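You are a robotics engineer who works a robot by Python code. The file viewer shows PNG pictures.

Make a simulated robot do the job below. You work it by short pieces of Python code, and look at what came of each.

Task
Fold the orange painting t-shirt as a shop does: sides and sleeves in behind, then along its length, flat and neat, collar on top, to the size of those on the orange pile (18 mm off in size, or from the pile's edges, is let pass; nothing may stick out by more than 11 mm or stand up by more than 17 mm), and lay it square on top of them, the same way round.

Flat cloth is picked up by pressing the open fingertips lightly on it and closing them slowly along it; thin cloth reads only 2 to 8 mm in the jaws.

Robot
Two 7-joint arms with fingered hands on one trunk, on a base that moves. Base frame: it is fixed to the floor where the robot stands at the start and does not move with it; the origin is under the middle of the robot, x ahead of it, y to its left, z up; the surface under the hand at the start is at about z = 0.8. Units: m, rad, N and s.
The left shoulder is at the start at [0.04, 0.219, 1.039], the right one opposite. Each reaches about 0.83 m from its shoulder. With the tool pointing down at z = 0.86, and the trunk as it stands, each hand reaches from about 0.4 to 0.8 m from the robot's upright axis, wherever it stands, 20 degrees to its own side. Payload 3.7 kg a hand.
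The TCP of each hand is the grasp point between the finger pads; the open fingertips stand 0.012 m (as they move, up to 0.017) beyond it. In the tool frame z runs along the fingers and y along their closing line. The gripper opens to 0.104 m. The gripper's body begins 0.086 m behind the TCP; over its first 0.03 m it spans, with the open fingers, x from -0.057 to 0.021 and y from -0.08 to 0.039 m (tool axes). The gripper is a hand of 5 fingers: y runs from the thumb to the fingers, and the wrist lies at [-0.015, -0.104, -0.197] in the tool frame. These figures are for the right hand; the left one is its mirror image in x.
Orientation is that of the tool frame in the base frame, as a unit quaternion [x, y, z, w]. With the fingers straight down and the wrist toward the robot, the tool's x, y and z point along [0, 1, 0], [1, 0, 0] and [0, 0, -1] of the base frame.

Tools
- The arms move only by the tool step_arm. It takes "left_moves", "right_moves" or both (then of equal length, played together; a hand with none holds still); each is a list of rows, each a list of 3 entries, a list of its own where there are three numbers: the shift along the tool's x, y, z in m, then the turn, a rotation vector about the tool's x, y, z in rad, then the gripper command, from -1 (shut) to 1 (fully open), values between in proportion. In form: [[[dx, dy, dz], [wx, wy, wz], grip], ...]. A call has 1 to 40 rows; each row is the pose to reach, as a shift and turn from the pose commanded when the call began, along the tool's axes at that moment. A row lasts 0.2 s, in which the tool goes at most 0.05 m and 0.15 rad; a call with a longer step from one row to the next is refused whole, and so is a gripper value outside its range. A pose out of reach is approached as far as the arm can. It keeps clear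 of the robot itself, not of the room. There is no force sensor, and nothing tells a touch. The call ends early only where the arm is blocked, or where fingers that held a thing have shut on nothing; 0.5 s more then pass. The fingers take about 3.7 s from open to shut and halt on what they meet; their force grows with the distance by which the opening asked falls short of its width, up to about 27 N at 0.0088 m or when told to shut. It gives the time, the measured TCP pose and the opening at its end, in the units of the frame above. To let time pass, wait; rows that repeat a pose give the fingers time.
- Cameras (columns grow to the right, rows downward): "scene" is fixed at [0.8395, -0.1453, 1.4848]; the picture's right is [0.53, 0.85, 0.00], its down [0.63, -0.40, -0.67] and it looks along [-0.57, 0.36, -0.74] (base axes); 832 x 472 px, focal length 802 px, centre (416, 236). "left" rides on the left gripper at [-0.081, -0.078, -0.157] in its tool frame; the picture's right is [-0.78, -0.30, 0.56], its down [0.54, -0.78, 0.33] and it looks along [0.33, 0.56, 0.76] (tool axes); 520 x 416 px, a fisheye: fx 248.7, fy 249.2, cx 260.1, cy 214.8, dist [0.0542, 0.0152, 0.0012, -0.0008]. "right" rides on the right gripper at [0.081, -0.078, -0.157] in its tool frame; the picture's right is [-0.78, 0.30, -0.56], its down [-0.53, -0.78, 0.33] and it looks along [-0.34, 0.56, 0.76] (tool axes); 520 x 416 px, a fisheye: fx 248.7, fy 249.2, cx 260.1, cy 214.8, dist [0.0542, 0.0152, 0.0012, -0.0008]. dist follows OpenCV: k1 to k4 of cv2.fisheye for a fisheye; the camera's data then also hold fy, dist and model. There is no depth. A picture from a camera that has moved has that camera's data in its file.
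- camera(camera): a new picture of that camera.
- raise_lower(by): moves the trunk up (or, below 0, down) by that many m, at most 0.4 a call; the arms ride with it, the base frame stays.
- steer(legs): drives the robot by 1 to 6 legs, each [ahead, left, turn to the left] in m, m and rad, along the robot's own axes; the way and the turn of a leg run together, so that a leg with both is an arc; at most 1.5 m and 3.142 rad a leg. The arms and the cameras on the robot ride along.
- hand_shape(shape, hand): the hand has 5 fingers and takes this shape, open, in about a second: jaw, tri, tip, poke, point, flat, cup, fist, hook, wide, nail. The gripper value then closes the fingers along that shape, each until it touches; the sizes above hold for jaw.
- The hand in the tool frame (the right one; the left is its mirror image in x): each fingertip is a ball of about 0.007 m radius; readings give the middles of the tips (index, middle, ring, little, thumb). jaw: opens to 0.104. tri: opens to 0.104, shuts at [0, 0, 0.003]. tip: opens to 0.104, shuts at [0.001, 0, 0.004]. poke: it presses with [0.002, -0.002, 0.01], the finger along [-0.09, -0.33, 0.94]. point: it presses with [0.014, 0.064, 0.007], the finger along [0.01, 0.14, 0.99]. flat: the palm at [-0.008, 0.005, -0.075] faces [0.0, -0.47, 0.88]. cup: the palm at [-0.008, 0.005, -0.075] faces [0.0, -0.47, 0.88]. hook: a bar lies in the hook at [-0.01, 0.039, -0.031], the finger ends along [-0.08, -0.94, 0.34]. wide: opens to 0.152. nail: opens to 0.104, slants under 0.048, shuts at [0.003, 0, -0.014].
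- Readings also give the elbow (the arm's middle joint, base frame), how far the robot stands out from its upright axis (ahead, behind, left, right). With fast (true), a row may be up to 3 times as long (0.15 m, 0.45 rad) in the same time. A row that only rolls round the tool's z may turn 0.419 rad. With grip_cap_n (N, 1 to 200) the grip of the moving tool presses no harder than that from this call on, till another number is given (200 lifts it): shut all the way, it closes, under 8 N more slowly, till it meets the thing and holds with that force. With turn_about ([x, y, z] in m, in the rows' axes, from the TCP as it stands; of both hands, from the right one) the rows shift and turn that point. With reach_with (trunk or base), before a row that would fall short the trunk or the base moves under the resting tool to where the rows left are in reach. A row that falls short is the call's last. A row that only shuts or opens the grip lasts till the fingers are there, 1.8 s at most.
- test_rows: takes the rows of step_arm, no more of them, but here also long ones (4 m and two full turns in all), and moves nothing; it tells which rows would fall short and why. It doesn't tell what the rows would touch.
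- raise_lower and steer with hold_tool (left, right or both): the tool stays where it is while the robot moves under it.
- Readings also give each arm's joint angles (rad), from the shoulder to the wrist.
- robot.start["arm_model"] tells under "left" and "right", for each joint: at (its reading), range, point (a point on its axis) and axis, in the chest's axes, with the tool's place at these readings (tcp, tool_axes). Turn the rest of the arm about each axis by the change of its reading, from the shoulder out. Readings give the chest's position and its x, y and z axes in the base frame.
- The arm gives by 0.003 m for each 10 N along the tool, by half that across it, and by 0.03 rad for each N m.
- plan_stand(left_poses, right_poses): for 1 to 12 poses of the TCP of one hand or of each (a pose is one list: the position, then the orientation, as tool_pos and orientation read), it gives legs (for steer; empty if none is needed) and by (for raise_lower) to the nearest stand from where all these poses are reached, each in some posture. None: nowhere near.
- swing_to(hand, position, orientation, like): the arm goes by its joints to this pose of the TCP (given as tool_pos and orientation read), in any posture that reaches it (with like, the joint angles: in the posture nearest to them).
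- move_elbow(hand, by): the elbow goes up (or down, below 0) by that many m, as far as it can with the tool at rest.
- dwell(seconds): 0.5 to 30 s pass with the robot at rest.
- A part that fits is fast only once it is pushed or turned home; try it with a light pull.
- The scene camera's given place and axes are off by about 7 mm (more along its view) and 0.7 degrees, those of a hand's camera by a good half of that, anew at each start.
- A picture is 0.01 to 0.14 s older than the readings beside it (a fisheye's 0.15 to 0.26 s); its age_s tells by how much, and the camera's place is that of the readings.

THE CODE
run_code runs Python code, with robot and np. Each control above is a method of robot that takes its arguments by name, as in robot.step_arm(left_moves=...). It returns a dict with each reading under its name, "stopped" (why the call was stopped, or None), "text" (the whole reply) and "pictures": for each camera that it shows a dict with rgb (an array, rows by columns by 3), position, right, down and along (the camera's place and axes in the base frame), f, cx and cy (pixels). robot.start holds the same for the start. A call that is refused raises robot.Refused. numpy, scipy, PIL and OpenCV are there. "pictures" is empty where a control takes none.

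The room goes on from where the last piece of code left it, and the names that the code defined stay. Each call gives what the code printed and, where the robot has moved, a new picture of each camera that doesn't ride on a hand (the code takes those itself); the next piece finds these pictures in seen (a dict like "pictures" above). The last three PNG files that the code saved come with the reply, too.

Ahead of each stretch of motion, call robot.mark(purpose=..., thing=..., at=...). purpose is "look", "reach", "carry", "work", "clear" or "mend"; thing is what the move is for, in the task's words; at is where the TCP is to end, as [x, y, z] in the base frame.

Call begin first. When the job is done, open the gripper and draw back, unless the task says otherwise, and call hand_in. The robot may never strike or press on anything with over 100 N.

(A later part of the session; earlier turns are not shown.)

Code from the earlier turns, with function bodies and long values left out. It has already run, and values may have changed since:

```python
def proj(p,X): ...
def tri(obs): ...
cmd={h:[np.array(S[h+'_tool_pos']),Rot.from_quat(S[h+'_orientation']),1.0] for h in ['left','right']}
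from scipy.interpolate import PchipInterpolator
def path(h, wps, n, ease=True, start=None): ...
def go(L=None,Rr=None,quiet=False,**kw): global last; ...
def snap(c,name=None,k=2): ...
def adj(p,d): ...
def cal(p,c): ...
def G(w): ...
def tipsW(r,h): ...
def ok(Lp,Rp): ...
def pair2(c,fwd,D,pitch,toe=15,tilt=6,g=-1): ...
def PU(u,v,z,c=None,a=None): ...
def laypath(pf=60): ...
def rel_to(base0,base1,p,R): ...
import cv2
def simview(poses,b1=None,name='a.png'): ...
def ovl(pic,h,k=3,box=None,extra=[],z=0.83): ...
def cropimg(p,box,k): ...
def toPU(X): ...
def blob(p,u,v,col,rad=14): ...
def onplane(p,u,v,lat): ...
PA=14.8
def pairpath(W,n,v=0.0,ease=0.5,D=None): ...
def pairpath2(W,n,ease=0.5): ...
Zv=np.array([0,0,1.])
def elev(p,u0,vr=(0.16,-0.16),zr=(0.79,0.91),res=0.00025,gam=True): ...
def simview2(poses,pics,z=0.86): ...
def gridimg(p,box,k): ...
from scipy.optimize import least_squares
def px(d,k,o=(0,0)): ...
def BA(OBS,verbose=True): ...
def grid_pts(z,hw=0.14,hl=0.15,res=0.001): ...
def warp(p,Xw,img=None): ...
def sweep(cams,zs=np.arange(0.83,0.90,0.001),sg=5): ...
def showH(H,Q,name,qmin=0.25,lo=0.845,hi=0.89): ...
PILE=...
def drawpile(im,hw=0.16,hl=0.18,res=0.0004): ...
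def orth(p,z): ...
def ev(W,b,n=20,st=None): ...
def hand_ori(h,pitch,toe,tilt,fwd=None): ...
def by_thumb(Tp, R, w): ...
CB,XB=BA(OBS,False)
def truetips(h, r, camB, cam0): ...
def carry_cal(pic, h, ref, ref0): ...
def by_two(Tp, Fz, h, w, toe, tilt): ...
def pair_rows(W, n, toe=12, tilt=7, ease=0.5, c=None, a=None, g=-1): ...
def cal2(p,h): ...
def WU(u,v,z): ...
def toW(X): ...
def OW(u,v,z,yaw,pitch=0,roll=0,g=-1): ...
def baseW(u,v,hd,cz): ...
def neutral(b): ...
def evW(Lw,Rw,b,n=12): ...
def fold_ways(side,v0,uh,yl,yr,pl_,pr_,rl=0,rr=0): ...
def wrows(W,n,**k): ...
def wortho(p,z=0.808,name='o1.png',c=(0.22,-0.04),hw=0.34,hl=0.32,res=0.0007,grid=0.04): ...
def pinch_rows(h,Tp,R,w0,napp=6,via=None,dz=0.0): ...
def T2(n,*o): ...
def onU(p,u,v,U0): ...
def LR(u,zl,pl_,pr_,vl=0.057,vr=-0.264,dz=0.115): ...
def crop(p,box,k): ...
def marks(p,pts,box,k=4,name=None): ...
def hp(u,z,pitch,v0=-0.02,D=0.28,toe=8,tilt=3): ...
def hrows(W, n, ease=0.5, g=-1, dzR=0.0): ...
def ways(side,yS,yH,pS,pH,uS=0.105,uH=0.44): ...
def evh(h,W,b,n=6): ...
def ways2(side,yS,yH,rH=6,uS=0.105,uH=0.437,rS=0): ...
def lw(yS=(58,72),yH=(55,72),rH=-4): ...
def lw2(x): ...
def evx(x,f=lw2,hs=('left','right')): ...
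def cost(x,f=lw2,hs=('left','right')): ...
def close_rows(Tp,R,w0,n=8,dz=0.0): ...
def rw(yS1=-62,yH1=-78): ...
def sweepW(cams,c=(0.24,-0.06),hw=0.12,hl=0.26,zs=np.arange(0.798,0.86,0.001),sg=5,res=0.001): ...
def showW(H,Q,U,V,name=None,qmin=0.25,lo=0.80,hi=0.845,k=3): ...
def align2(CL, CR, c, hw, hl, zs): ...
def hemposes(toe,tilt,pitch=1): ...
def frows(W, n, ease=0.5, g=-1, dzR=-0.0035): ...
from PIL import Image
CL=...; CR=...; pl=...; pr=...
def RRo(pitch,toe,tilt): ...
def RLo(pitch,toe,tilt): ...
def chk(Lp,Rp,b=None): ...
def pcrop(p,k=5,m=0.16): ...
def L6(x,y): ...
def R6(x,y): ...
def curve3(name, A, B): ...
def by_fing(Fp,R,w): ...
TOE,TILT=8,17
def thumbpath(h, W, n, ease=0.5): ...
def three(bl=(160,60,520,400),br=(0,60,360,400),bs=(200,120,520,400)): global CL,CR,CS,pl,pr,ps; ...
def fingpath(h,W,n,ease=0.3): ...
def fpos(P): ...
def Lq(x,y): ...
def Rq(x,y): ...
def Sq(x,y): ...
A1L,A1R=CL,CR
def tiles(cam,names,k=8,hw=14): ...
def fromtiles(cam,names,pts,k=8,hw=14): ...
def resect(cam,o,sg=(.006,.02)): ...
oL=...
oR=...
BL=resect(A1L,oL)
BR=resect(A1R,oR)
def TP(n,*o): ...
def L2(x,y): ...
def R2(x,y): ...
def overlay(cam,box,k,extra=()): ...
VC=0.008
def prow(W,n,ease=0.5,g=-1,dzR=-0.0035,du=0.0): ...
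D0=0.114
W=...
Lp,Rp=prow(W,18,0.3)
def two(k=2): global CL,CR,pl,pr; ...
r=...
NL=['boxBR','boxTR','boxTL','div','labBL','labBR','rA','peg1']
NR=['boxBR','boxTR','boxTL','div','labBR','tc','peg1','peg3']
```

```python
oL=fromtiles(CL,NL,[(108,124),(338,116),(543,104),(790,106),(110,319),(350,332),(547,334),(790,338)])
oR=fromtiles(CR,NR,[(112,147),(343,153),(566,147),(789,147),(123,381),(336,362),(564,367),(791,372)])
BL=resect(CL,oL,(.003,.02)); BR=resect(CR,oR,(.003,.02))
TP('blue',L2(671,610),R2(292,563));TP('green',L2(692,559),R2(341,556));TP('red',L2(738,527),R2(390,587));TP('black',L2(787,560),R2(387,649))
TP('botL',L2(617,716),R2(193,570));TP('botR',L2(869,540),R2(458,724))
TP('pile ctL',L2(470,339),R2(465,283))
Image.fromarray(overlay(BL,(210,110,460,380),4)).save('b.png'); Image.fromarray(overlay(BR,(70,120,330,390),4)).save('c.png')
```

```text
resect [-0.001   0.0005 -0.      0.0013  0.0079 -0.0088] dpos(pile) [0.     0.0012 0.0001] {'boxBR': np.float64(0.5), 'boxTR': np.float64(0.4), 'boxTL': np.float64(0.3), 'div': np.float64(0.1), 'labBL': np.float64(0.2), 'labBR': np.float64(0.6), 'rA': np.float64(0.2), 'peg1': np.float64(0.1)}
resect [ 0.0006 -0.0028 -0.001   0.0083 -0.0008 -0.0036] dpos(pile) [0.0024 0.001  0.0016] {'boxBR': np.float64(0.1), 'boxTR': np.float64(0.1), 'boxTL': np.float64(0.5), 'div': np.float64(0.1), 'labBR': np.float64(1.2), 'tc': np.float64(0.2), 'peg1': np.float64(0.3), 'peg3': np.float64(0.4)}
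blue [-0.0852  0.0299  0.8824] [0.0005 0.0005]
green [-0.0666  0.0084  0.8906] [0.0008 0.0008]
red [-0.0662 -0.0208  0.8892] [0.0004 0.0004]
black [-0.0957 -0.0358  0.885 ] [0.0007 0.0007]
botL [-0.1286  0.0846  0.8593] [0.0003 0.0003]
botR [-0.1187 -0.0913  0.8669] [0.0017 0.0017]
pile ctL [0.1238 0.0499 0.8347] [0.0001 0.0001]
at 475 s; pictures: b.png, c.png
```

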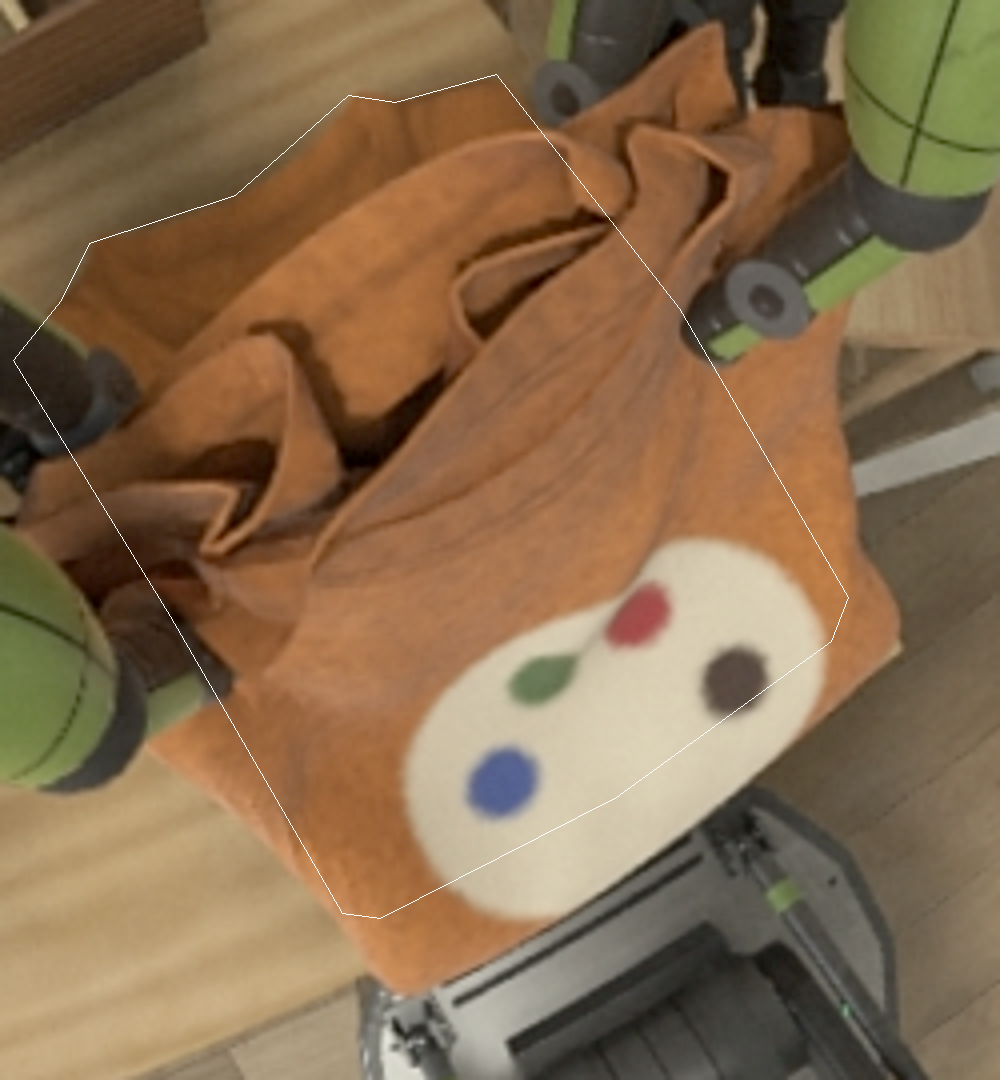

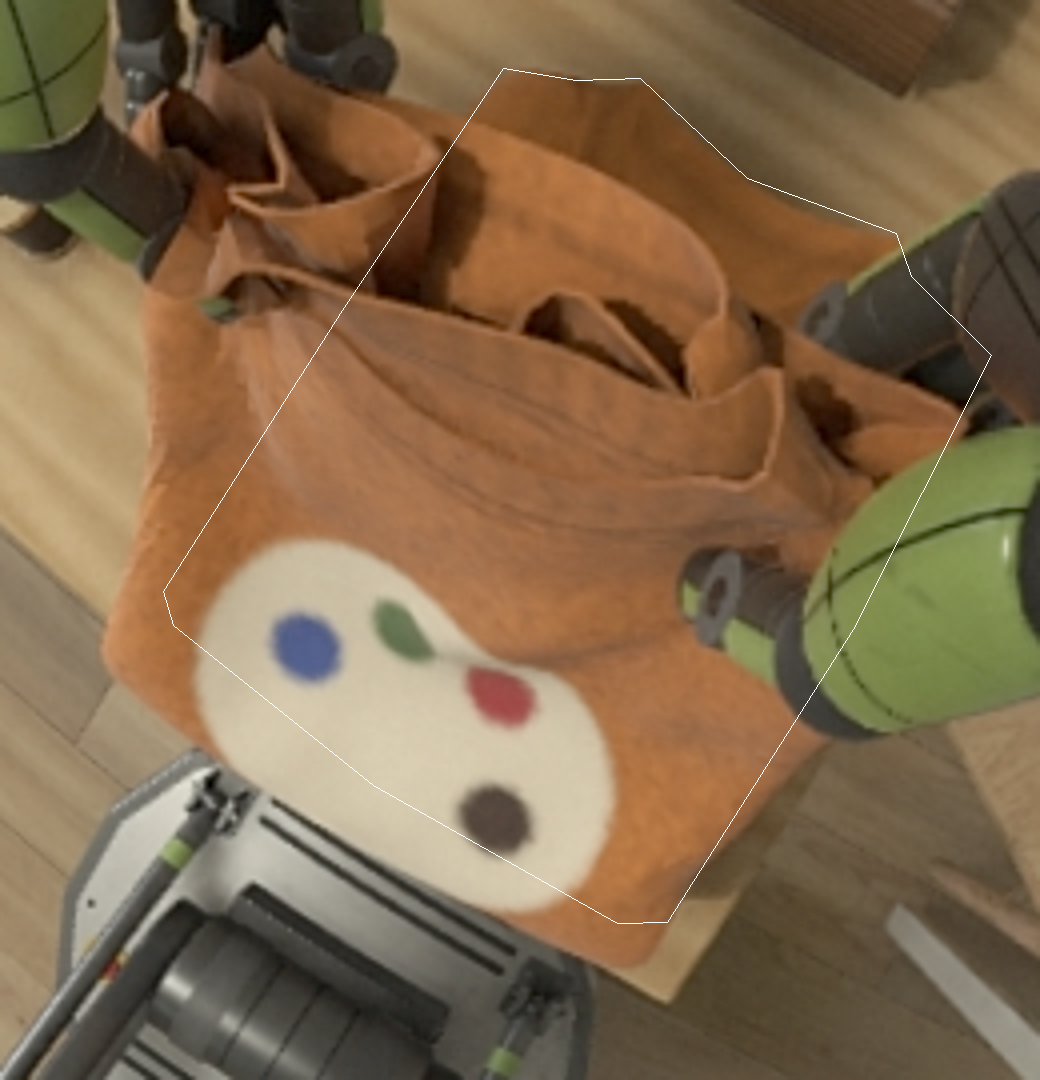

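```python
W=[[-0.014,VC,0.958,-22,D0],[0.028,VC+0.0005,0.912,-30,D0],[0.054,VC+0.001,0.866,-36,D0+0.001]]
Lp,Rp=prow(W,10,0.5); print(chk(Lp,Rp))
robot.mark(purpose='carry',thing='folded orange t-shirt: lay it on the pile',at=[float(x) for x in PU(0.054,VC,0.866)])
if ok(Lp,Rp):
    r=go(Lp,Rp); two()
    for h in ('left','right'): print(h,np.round([toPU(x) for x in tipsW(r,h)],4).tolist())
```

```text
[0.    0.543 0.637 0.023 0.245]
left [ 0.545  -0.4826  0.8658] err [ 0.0011  0.0008 -0.0002] [-0.001  0.003 -0.002] w 0.0036 elbow [0.271, -0.294, 1.0349]
right [ 0.5743 -0.5946  0.8624] err [ 0.001   0.     -0.0001] [-0.    -0.005  0.001] w 0.0073 elbow [0.431, -0.8991, 1.0658]
t 477.6 stopped None chest [0.0235, -0.6892, 1.0444]
left [[0.0619, 0.0575, 0.8586], [0.0606, 0.0751, 0.853], [0.057, 0.0928, 0.8549], [0.0649, 0.1095, 0.8587], [0.0459, 0.0668, 0.8682]]
right [[0.0627, -0.0405, 0.8547], [0.0607, -0.0575, 0.8496], [0.0575, -0.0744, 0.8495], [0.0665, -0.092, 0.8541], [0.0468, -0.0495, 0.8651]]
at 478 s; pictures: scene, b.png, c.png
```

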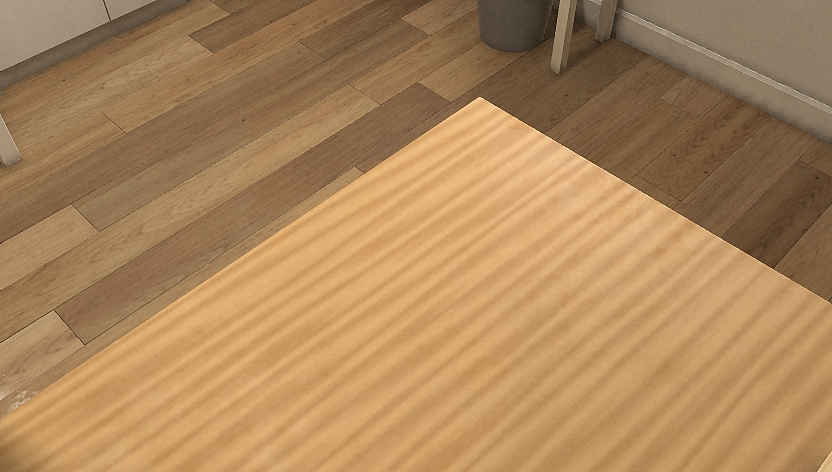

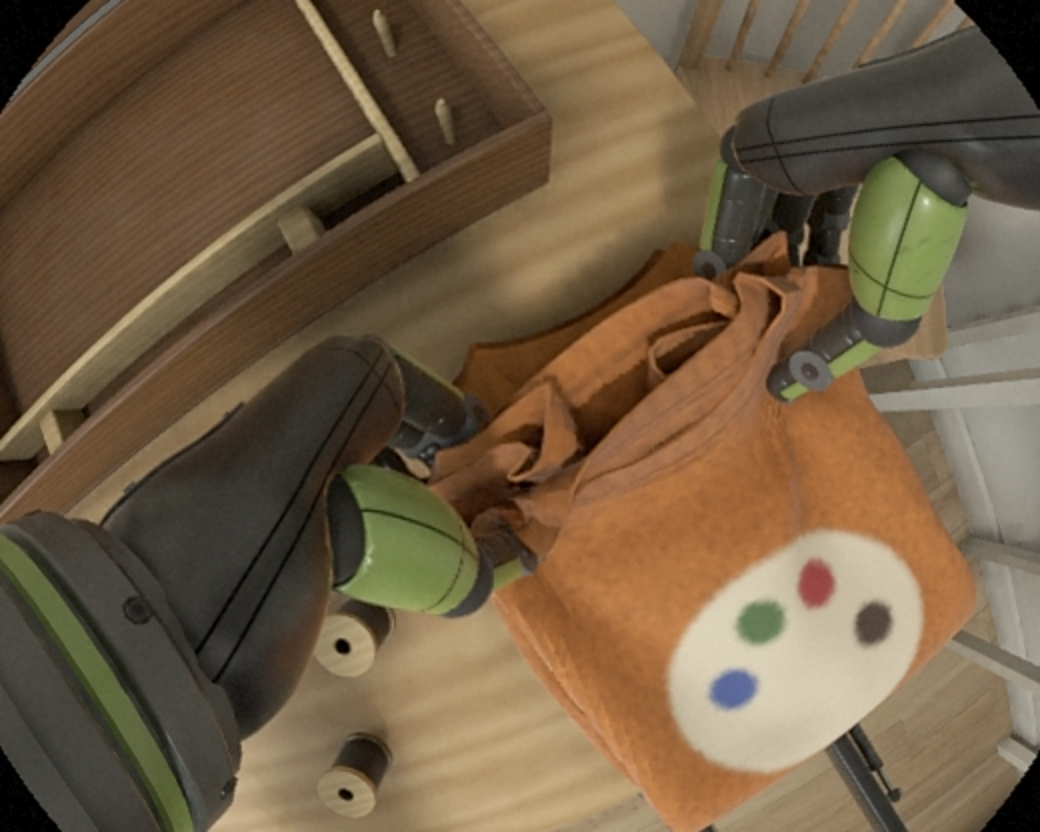

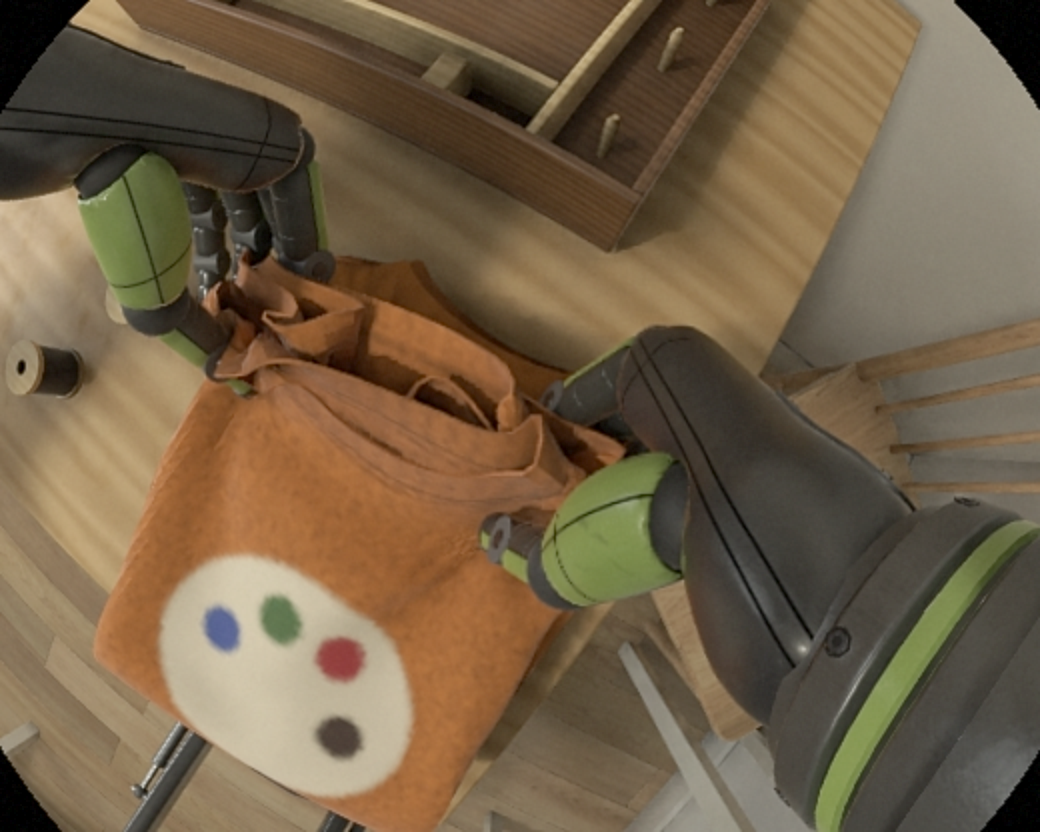

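```python
NL=['boxBR','boxTR','peg2','peg3','rA','rB']; NR=['boxBR','boxTR','peg2','peg3','rA','boxBL']
Image.fromarray(np.vstack([tiles(CL,NL),tiles(CR,NR)])).save('b.png')
```

```text
at 478 s; pictures: b.png
```

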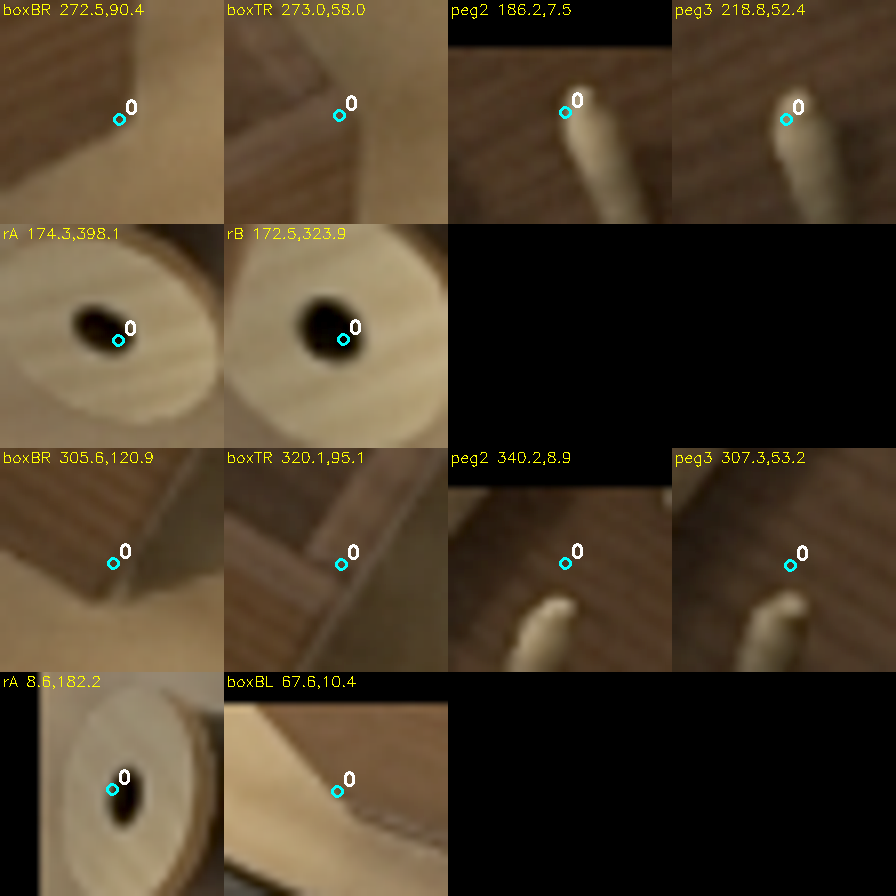

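```python
oL=fromtiles(CL,NL,[(133,122),(355,112),(578,97),(794,100),(102,329),(331,330)])
oR=fromtiles(CR,NR,[(112,605-448),(330,612-448),(560,607-448),(790,605-448),(126,796-448),(354,813-448)])
BL=resect(CL,oL,(.003,.02)); BR=resect(CR,oR,(.003,.02))
TP('blue',L2(733,688),R2(222,628));TP('green',L2(760,622),R2(280,618));TP('red',L2(816,583),R2(340,659));TP('black',L2(873,622),R2(338,736))
TP('botL',L2(680,830),R2(96,655));TP('botR',L2(975,595),R2(425,835))
TP('pile ctL',L2(473,345),R2(420,262))
TP('tipR',L2(797,285),R2(530,473));TP('tipR back',L2(742,273),R2(540,415));TP('hemR',L2(783,233),R2(623,447));TP('hemL',L2(437,457),R2(243,262));TP('tipL',L2(530,503),R2(265,333))
Image.fromarray(np.hstack([orth(BL,0.86),orth(BR,0.86)])).save('b.png')
```

```text
resect [ 0.     -0.0015  0.0005 -0.0064  0.0006 -0.0115] dpos(pile) [ 0.0013 -0.0008 -0.0005] {'boxBR': np.float64(1.0), 'boxTR': np.float64(0.2), 'peg2': np.float64(0.3), 'peg3': np.float64(1.2), 'rA': np.float64(0.1), 'rB': np.float64(0.2)}
resect [ 0.0011 -0.0016 -0.0026  0.0088 -0.0001 -0.0078] dpos(pile) [ 0.0019 -0.      0.0026] {'boxBR': np.float64(0.8), 'boxTR': np.float64(0.4), 'peg2': np.float64(0.6), 'peg3': np.float64(0.6), 'rA': np.float64(0.4), 'boxBL': np.float64(0.3)}
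blue [-0.0491  0.0276  0.8711] [0.0001 0.0001]
green [-0.0255  0.0066  0.8754] [0. 0.]
red [-0.0269 -0.0221  0.8732] [0.0003 0.0003]
black [-0.0573 -0.0375  0.8773] [0.0003 0.0003]
botL [-0.1053  0.0779  0.8747] [0.0012 0.0012]
botR [-0.0836 -0.0925  0.8774] [0.0002 0.0002]
pile ctL [0.1334 0.0512 0.8137] [0. 0.]
tipR [ 0.0801 -0.0421  0.9195] [0.0019 0.0019]
tipR back [ 0.0939 -0.0368  0.9034] [0.0001 0.0001]
hemR [ 0.1001 -0.0662  0.8925] [0.0003 0.0003]
hemL [0.0885 0.0746 0.9048] [0.003 0.003]
tipL [0.0667 0.0583 0.8945] [0.0022 0.0022]
at 478 s; pictures: b.png
```

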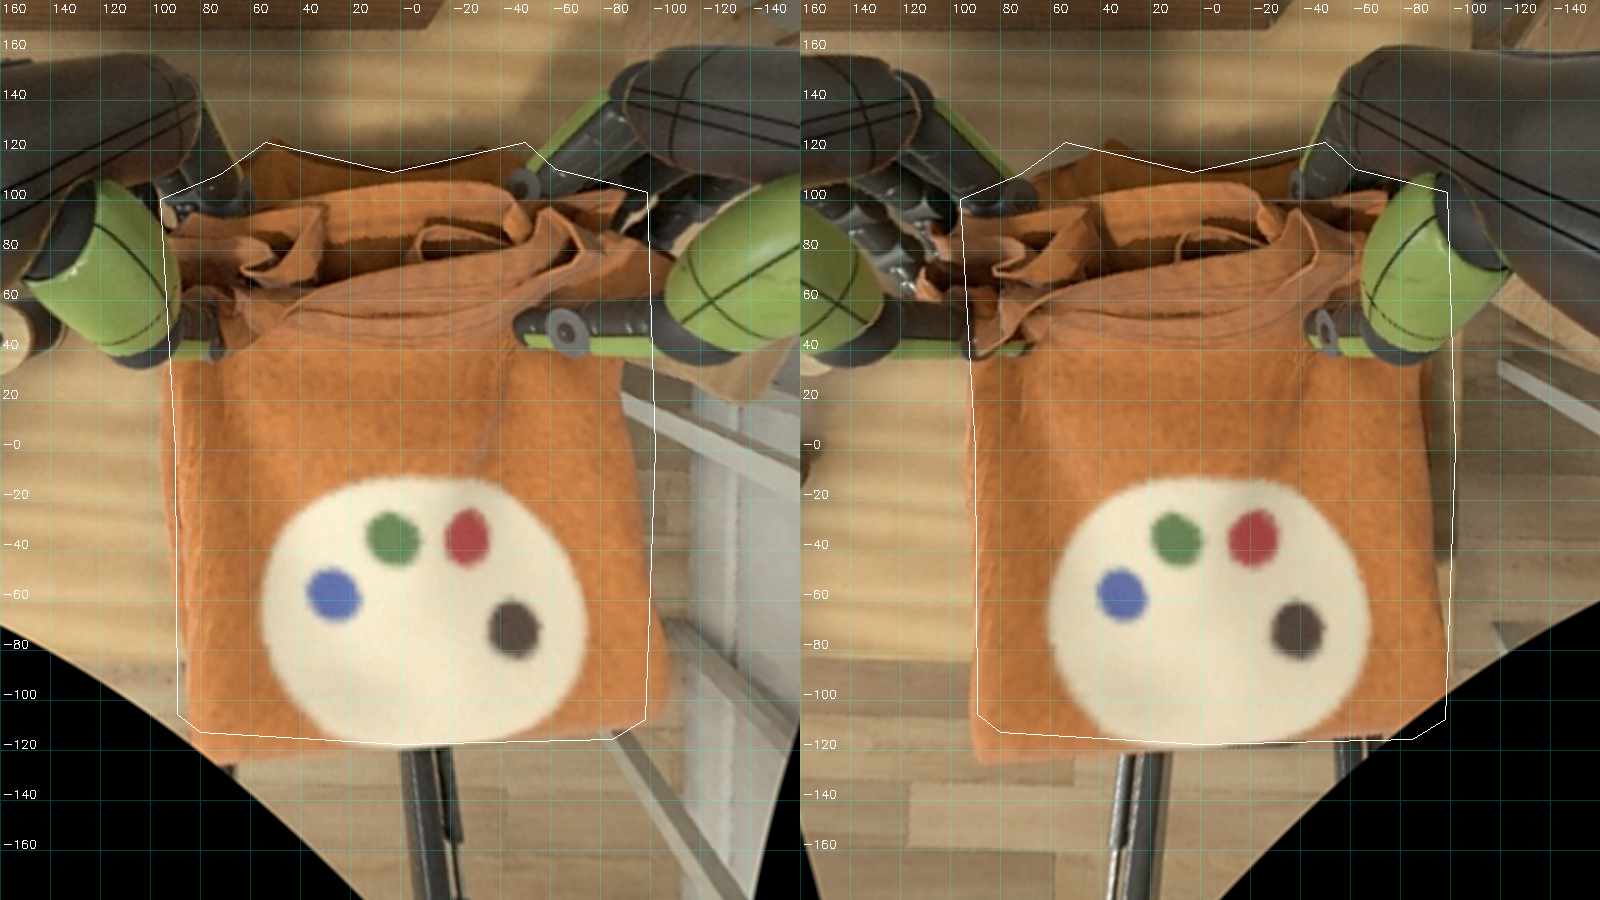

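```python
Image.fromarray(crop(pr,(85,110,215,220),8)).save('c.png'); Image.fromarray(crop(pl,(195,180,325,300),8)).save('b.png')
Image.fromarray(np.hstack([crop(pl,(330,100,450,220),5),crop(pr,(220,170,340,290),5)])).save('a.png')
```

```text
at 478 s; pictures: c.png, b.png, a.png
```

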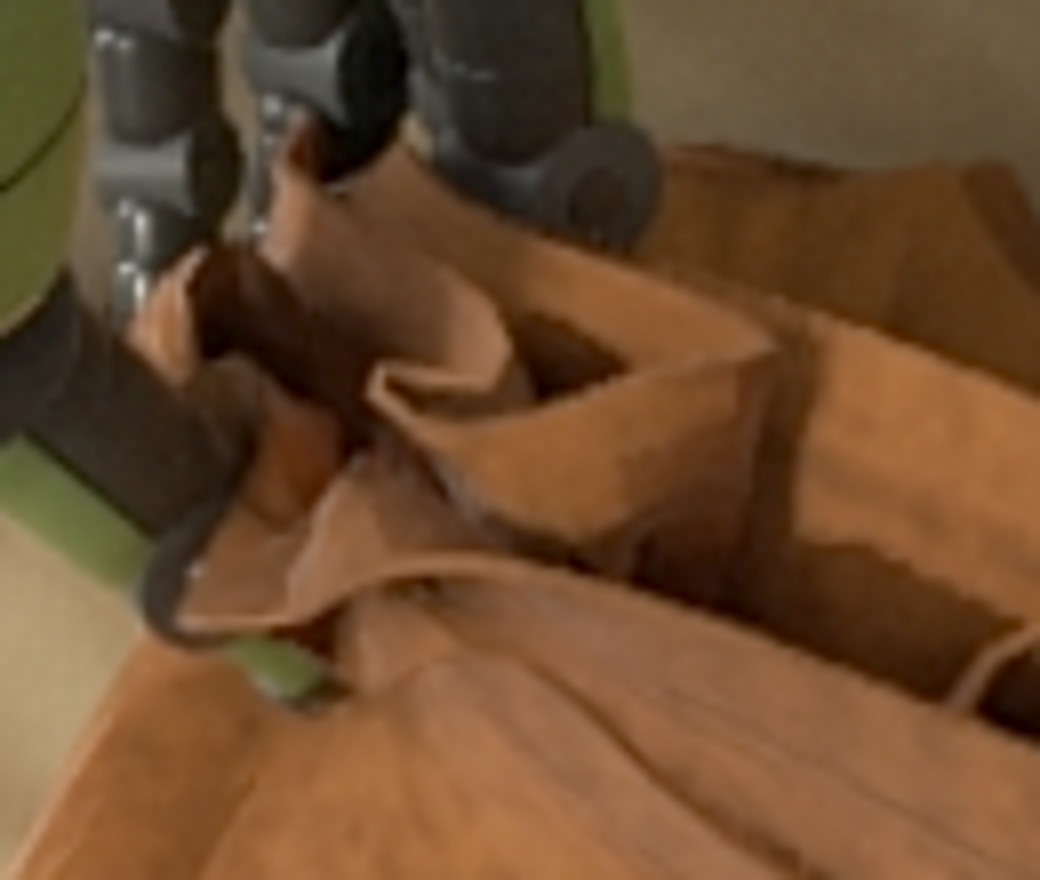

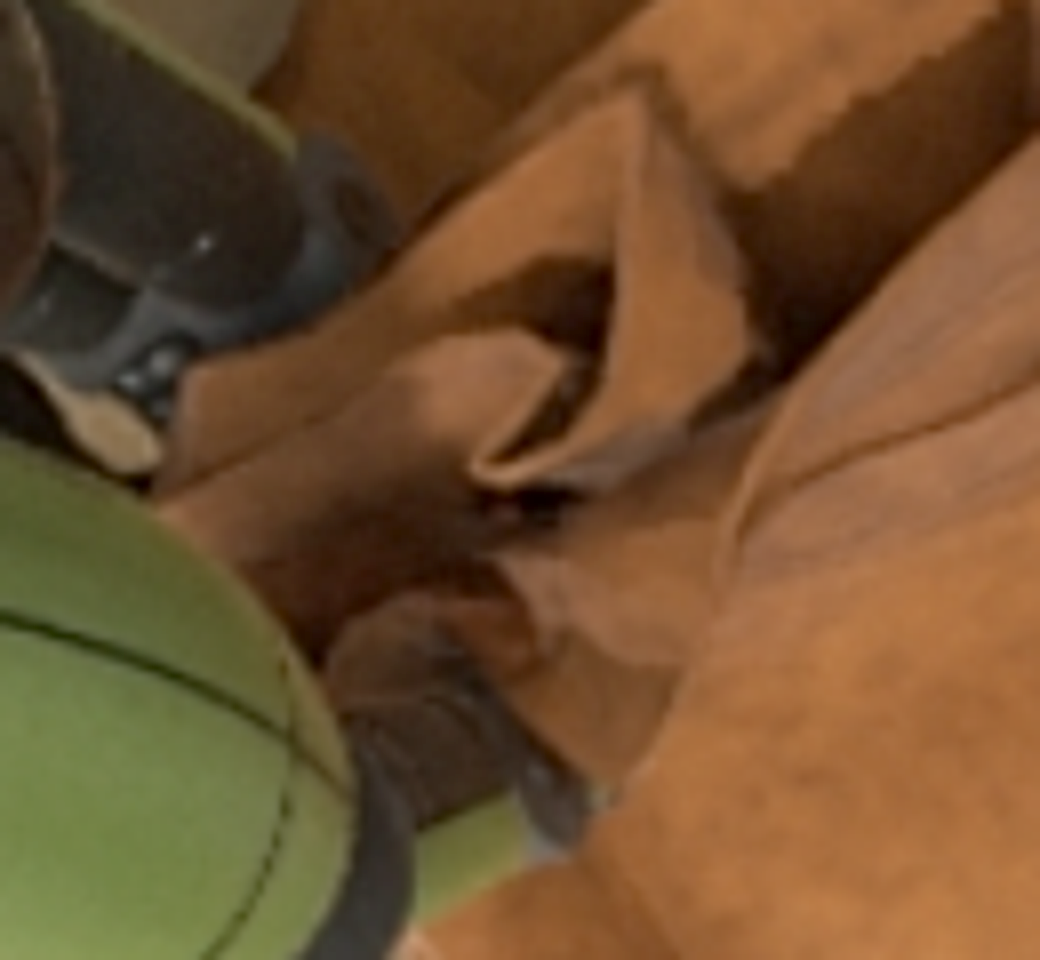

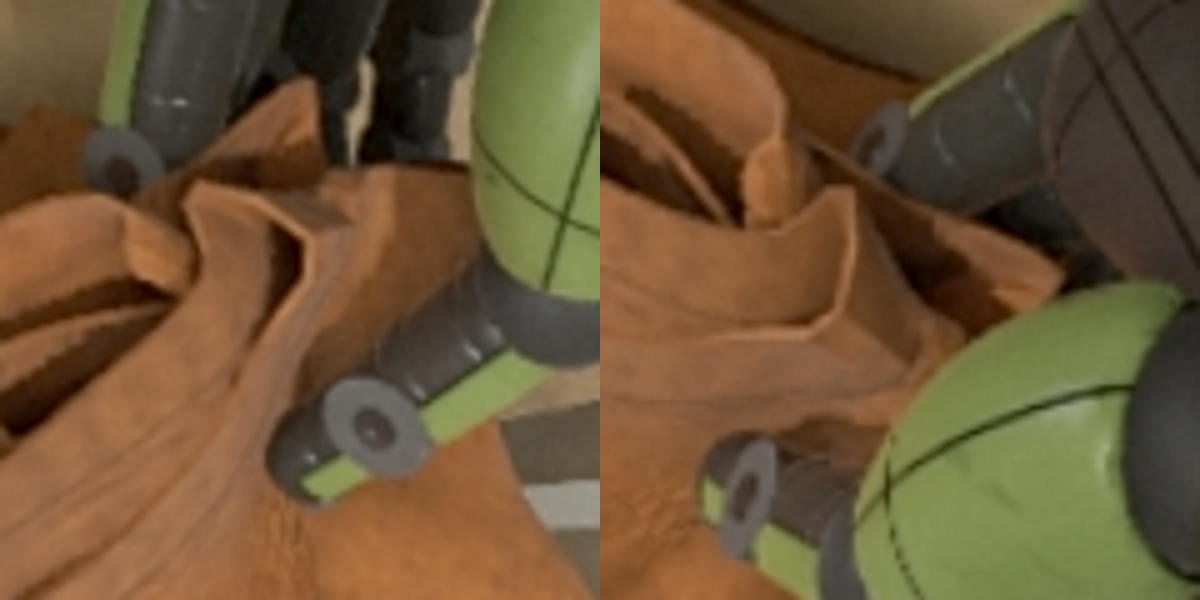

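```python
def RP(h,pitch,toe=TOE,tilt=TILT): return pair2([0,0,0],PA,0.1,pitch,toe,tilt)[0 if h=='left' else 1][1]
def ppath(h,W,n,by='fing',ease=0.3):
    # pile frame rows: u,v,z,pitch,toe,tilt,w
    W=np.array(W,float); d=np.maximum(np.linalg.norm(np.diff(W[:,:3],axis=0),axis=1),np.abs(np.diff(W[:,6]))*2.0)+1e-4
    s=np.r_[0,np.cumsum(d)]/d.sum(); t=np.arange(1,n+1)/n; t=(1-ease)*t+ease*t*t*(3-2*t)
    F=PchipInterpolator(s,W)(t); f=by_fing if by=='fing' else by_thumb
    return [f(PU(*x[:3]),RP(h,*x[3:6]),x[6]) for x in F]
def fposP(P,w=None):
    w=(P[2]+1)*0.052 if w is None else w; return toPU(P[0]+P[1].apply([0,w/2+0.0075,0.004])),toPU(P[0]+P[1].apply([0,-w/2-0.0075,0.0025]))
out={}
for h in ('left','right'):
    F=fposP(cmd[h],0.007)[0]; print(F)
    W=[[*F,-36,TOE,TILT,0.007],[F[0]+0.002,F[1],F[2],-36,TOE,TILT,0.03],[0.10,F[1],F[2],-35,TOE,TILT,0.032],[0.135,F[1],F[2]+0.003,-29,TOE,TILT,0.032],[0.16,F[1],F[2]+0.017,-14,TOE,TILT,0.03],[0.168,F[1],F[2]+0.05,-6,TOE,TILT,0.03]]
    out[h]=ppath(h,W,20,ease=0.15)
Lp,Rp=out['left'],out['right']
for a in Lp: print(np.round(fposP(a),3).tolist(),round((a[2]+1)*.052,3))
print(chk(Lp,Rp))
# finger backs against the box wall (left hand)
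worst=9
for p,R_,g in Lp:
    w=(g+1)*.052
    for x in (-0.006,0.011,0.028,0.043):
        for y,z in ((w/2+0.0075,0.004),(w/2+0.02,-0.012),(w/2*0.7+0.034,-0.035),(0.045,-0.075)):
            q=toPU(p+R_.apply([x,y,z])); d=np.hypot(max(0.194-q[0],q[0]-0.204,0),max(q[2]-0.862,0))-0.01; worst=min(worst,d)
print('wall clearance',worst)
```

```text
[0.06082726 0.0638665  0.85686473]
[ 0.06082726 -0.0458665   0.85336473]
[[0.061, 0.064, 0.857], [0.039, 0.068, 0.873]] 0.013
[[0.061, 0.064, 0.857], [0.034, 0.069, 0.876]] 0.018
[[0.061, 0.064, 0.857], [0.031, 0.069, 0.879]] 0.023
[[0.062, 0.064, 0.857], [0.028, 0.07, 0.881]] 0.027
[[0.063, 0.064, 0.857], [0.027, 0.07, 0.882]] 0.03
[[0.065, 0.064, 0.857], [0.028, 0.07, 0.883]] 0.031
[[0.074, 0.064, 0.857], [0.036, 0.07, 0.883]] 0.031
[[0.086, 0.064, 0.857], [0.048, 0.071, 0.883]] 0.032
[[0.097, 0.064, 0.857], [0.059, 0.071, 0.883]] 0.032
[[0.107, 0.064, 0.857], [0.069, 0.071, 0.883]] 0.032
[[0.117, 0.064, 0.858], [0.078, 0.071, 0.883]] 0.032
[[0.127, 0.064, 0.859], [0.087, 0.071, 0.882]] 0.032
[[0.136, 0.064, 0.86], [0.095, 0.071, 0.882]] 0.032
[[0.146, 0.064, 0.863], [0.104, 0.07, 0.882]] 0.031
[[0.155, 0.064, 0.868], [0.112, 0.07, 0.882]] 0.03
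[[0.16, 0.064, 0.874], [0.117, 0.07, 0.884]] 0.03
[[0.163, 0.064, 0.881], [0.119, 0.07, 0.889]] 0.03
[[0.166, 0.064, 0.889], [0.122, 0.07, 0.895]] 0.03
[[0.167, 0.064, 0.898], [0.123, 0.07, 0.903]] 0.03
[[0.168, 0.064, 0.907], [0.124, 0.07, 0.911]] 0.03
[0.    0.538 0.588 0.025 0.229]
wall clearance 0.008473652749597346
at 478 s; pictures: none, as the robot has not moved
```

```python
for h in ('left','right'):
    F=fposP(cmd[h],0.007)[0]
    W=[[*F,-36,TOE,TILT,0.007],[F[0]+0.002,F[1],F[2],-36,TOE,TILT,0.028],[0.10,F[1],F[2]-0.001,-34,TOE,TILT,0.029],[0.132,F[1],F[2]+0.002,-26,TOE,TILT,0.028],[0.153,F[1],F[2]+0.016,-11,TOE,TILT,0.026],[0.158,F[1],F[2]+0.055,-4,TOE,TILT,0.026]]
    out[h]=ppath(h,W,19,ease=0.1)
VL,VR=pair2(PU(-0.035,0,0.985),PA,0.21,18,22,2,G(0.026))
ML,MR=pair2(PU(0.10,0.004,0.965),PA,0.15,4,14,11,G(0.026))
Lp=out['left']; Rp=out['right']
Lq_=path('left',[ML,VL],10,start=Lp[-1]); Rq_=path('right',[MR,VR],10,start=Rp[-1])
print(chk(Lp+Lq_,Rp+Rq_))
robot.mark(purpose='clear',thing='folded orange t-shirt on the pile',at=[float(x) for x in PU(-0.035,0,0.985)])
if ok(Lp+Lq_,Rp+Rq_):
    r=go(Lp+Lq_,Rp+Rq_); two()
```

```text
[0.    0.279 0.284 0.025 0.168]
left [ 0.4472 -0.4693  0.9846] err [-0.0008 -0.0004 -0.0004] [0.004 0.003 0.001] w 0.0254 elbow [0.1591, -0.1931, 1.086]
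right [ 0.5017 -0.6718  0.9855] err [0.     0.0002 0.0005] [ 0.     0.    -0.004] w 0.0267 elbow [0.3659, -1.0609, 1.142]
t 484.5 stopped None chest [0.0222, -0.6896, 1.0456]
at 485 s; pictures: scene, b.png, c.png
```

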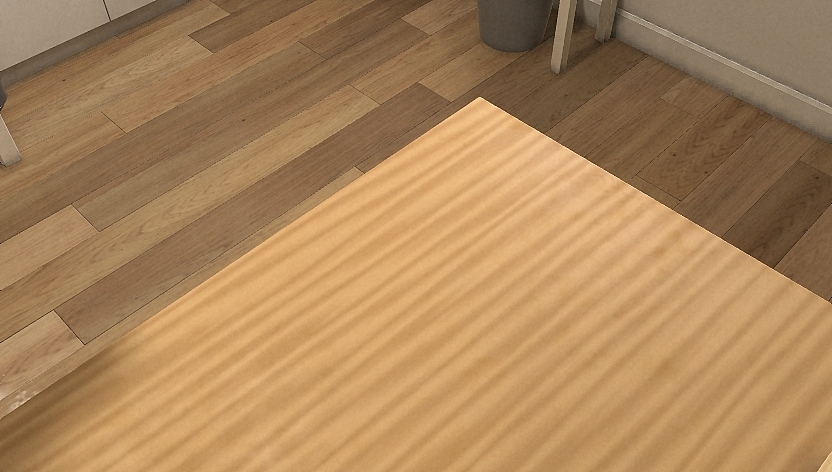

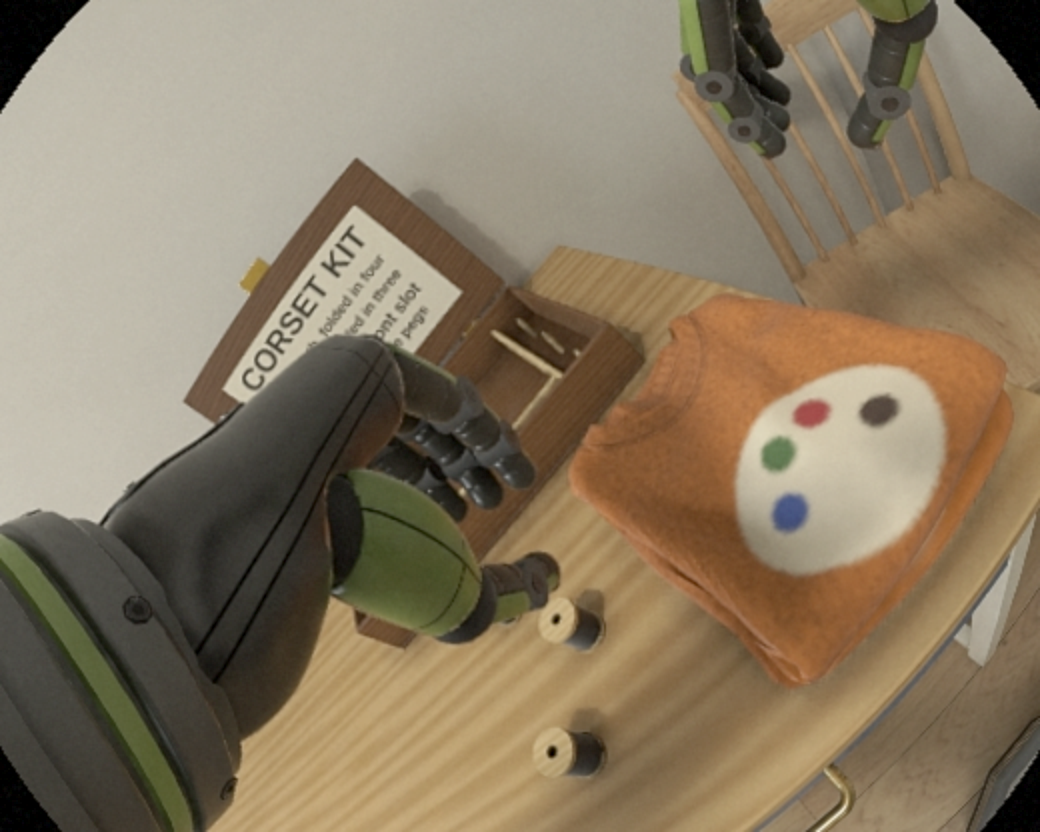

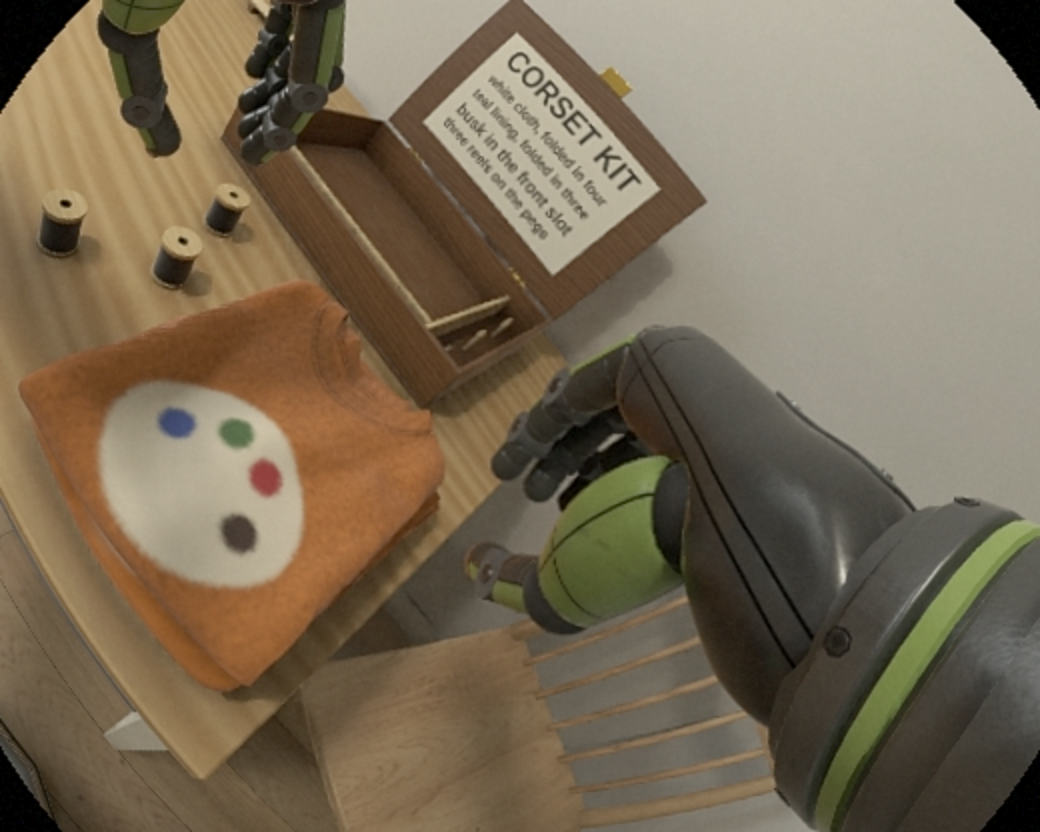

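```python
NL=['lidTL','lidTR','labTR','labBR','boxBR','rA','rB','foot']; NR=['lidTR','labTL','labTR','labBR','labBL','rA','rB','rC','tc','foot','boxBR','boxBL']
Image.fromarray(tiles(CL,NL)).save('b.png'); Image.fromarray(tiles(CR,NR)).save('c.png')
```

```text
at 485 s; pictures: b.png, c.png
```

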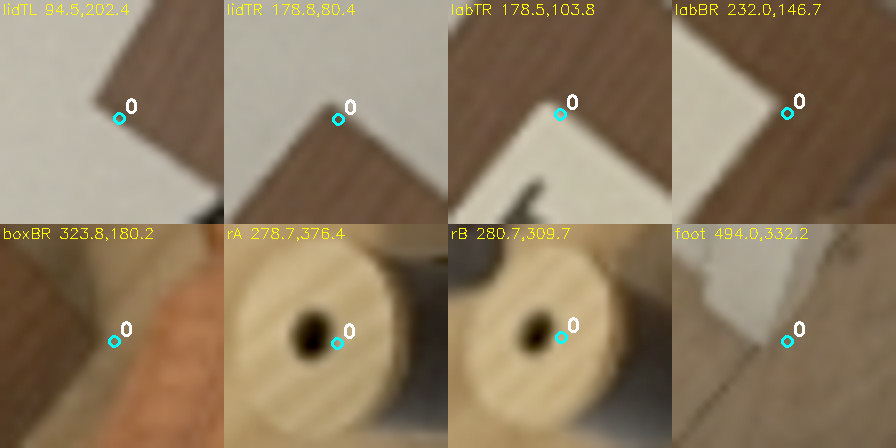

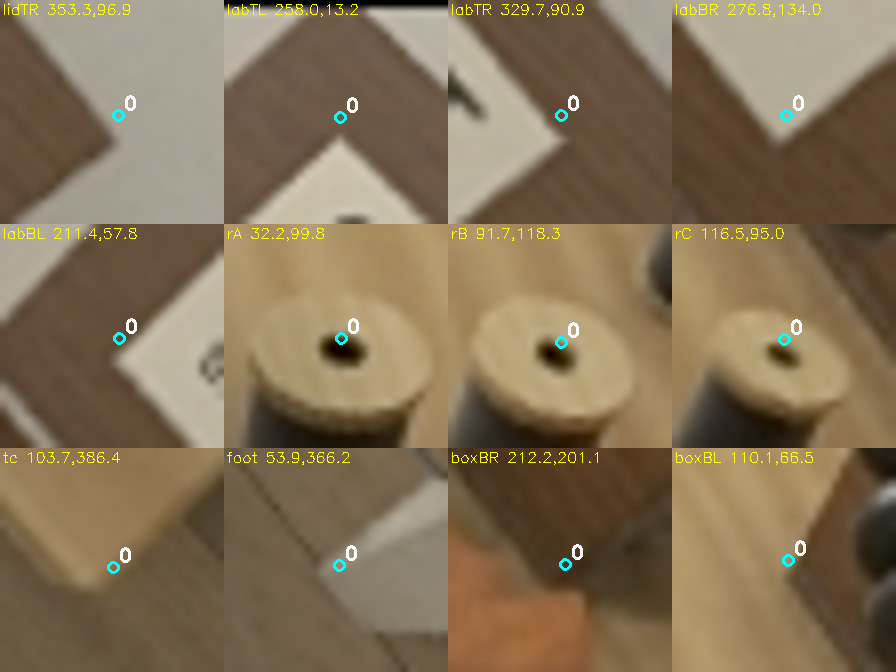

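```python
oL=fromtiles(CL,NL,[(93,103),(330,101),(547,101),(777,105),(100,335),(312,335),(538,333),(765,348)])
oR=fromtiles(CR,NR,[(117,144),(340,136),(566,141),(779,146),(115,360),(343,350),(556,355),(783,354),(88,588),(320,570),(556,590),(783,576)])
BL=resect(CL,oL,(.003,.02)); BR=resect(CR,oR,(.003,.02))
TP('blue',L2(790,512),R2(177,422));TP('green',L2(778,453),R2(236,433));TP('red',L2(811,412),R2(266,478));TP('black',L2(879,410),R2(239,533))
H,Q,U_,V_=sweep([BL,BR],np.arange(0.83,0.91,0.001)); showH(H,Q,'a.png')
Image.fromarray(np.hstack([orth(BL,0.865),orth(BR,0.865)])).save('b.png')
Image.fromarray(np.hstack([crop(pl,(275,130,515,355),4),crop(pr,(0,130,240,355),4)])).save('c.png')
```

```text
resect [ 0.0003  0.0014  0.0014 -0.0014  0.0082 -0.0073] dpos(pile) [ 0.0005  0.001  -0.0016] {'lidTL': np.float64(0.8), 'lidTR': np.float64(0.4), 'labTR': np.float64(0.2), 'labBR': np.float64(0.4), 'boxBR': np.float64(0.1), 'rA': np.float64(0.4), 'rB': np.float64(0.3), 'foot': np.float64(0.1)}
resect [ 0.0014 -0.0021  0.0002  0.0088  0.0023 -0.0073] dpos(pile) [0.0015 0.0007 0.0019] {'lidTR': np.float64(0.2), 'labTL': np.float64(0.7), 'labTR': np.float64(0.9), 'labBR': np.float64(0.9), 'labBL': np.float64(0.7), 'rA': np.float64(0.6), 'rB': np.float64(0.4), 'rC': np.float64(0.3), 'tc': np.float64(0.1), 'foot': np.float64(0.4), 'boxBR': np.float64(0.4), 'boxBL': np.float64(0.8)}
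blue [-0.0553  0.029   0.8673] [0.0003 0.0003]
green [-0.0317  0.0075  0.8728] [0.0001 0.0001]
red [-0.0318 -0.0218  0.871 ] [0.0001 0.0001]
black [-0.0648 -0.0383  0.872 ] [0.0002 0.0002]
at 485 s; pictures: a.png, b.png, c.png
```

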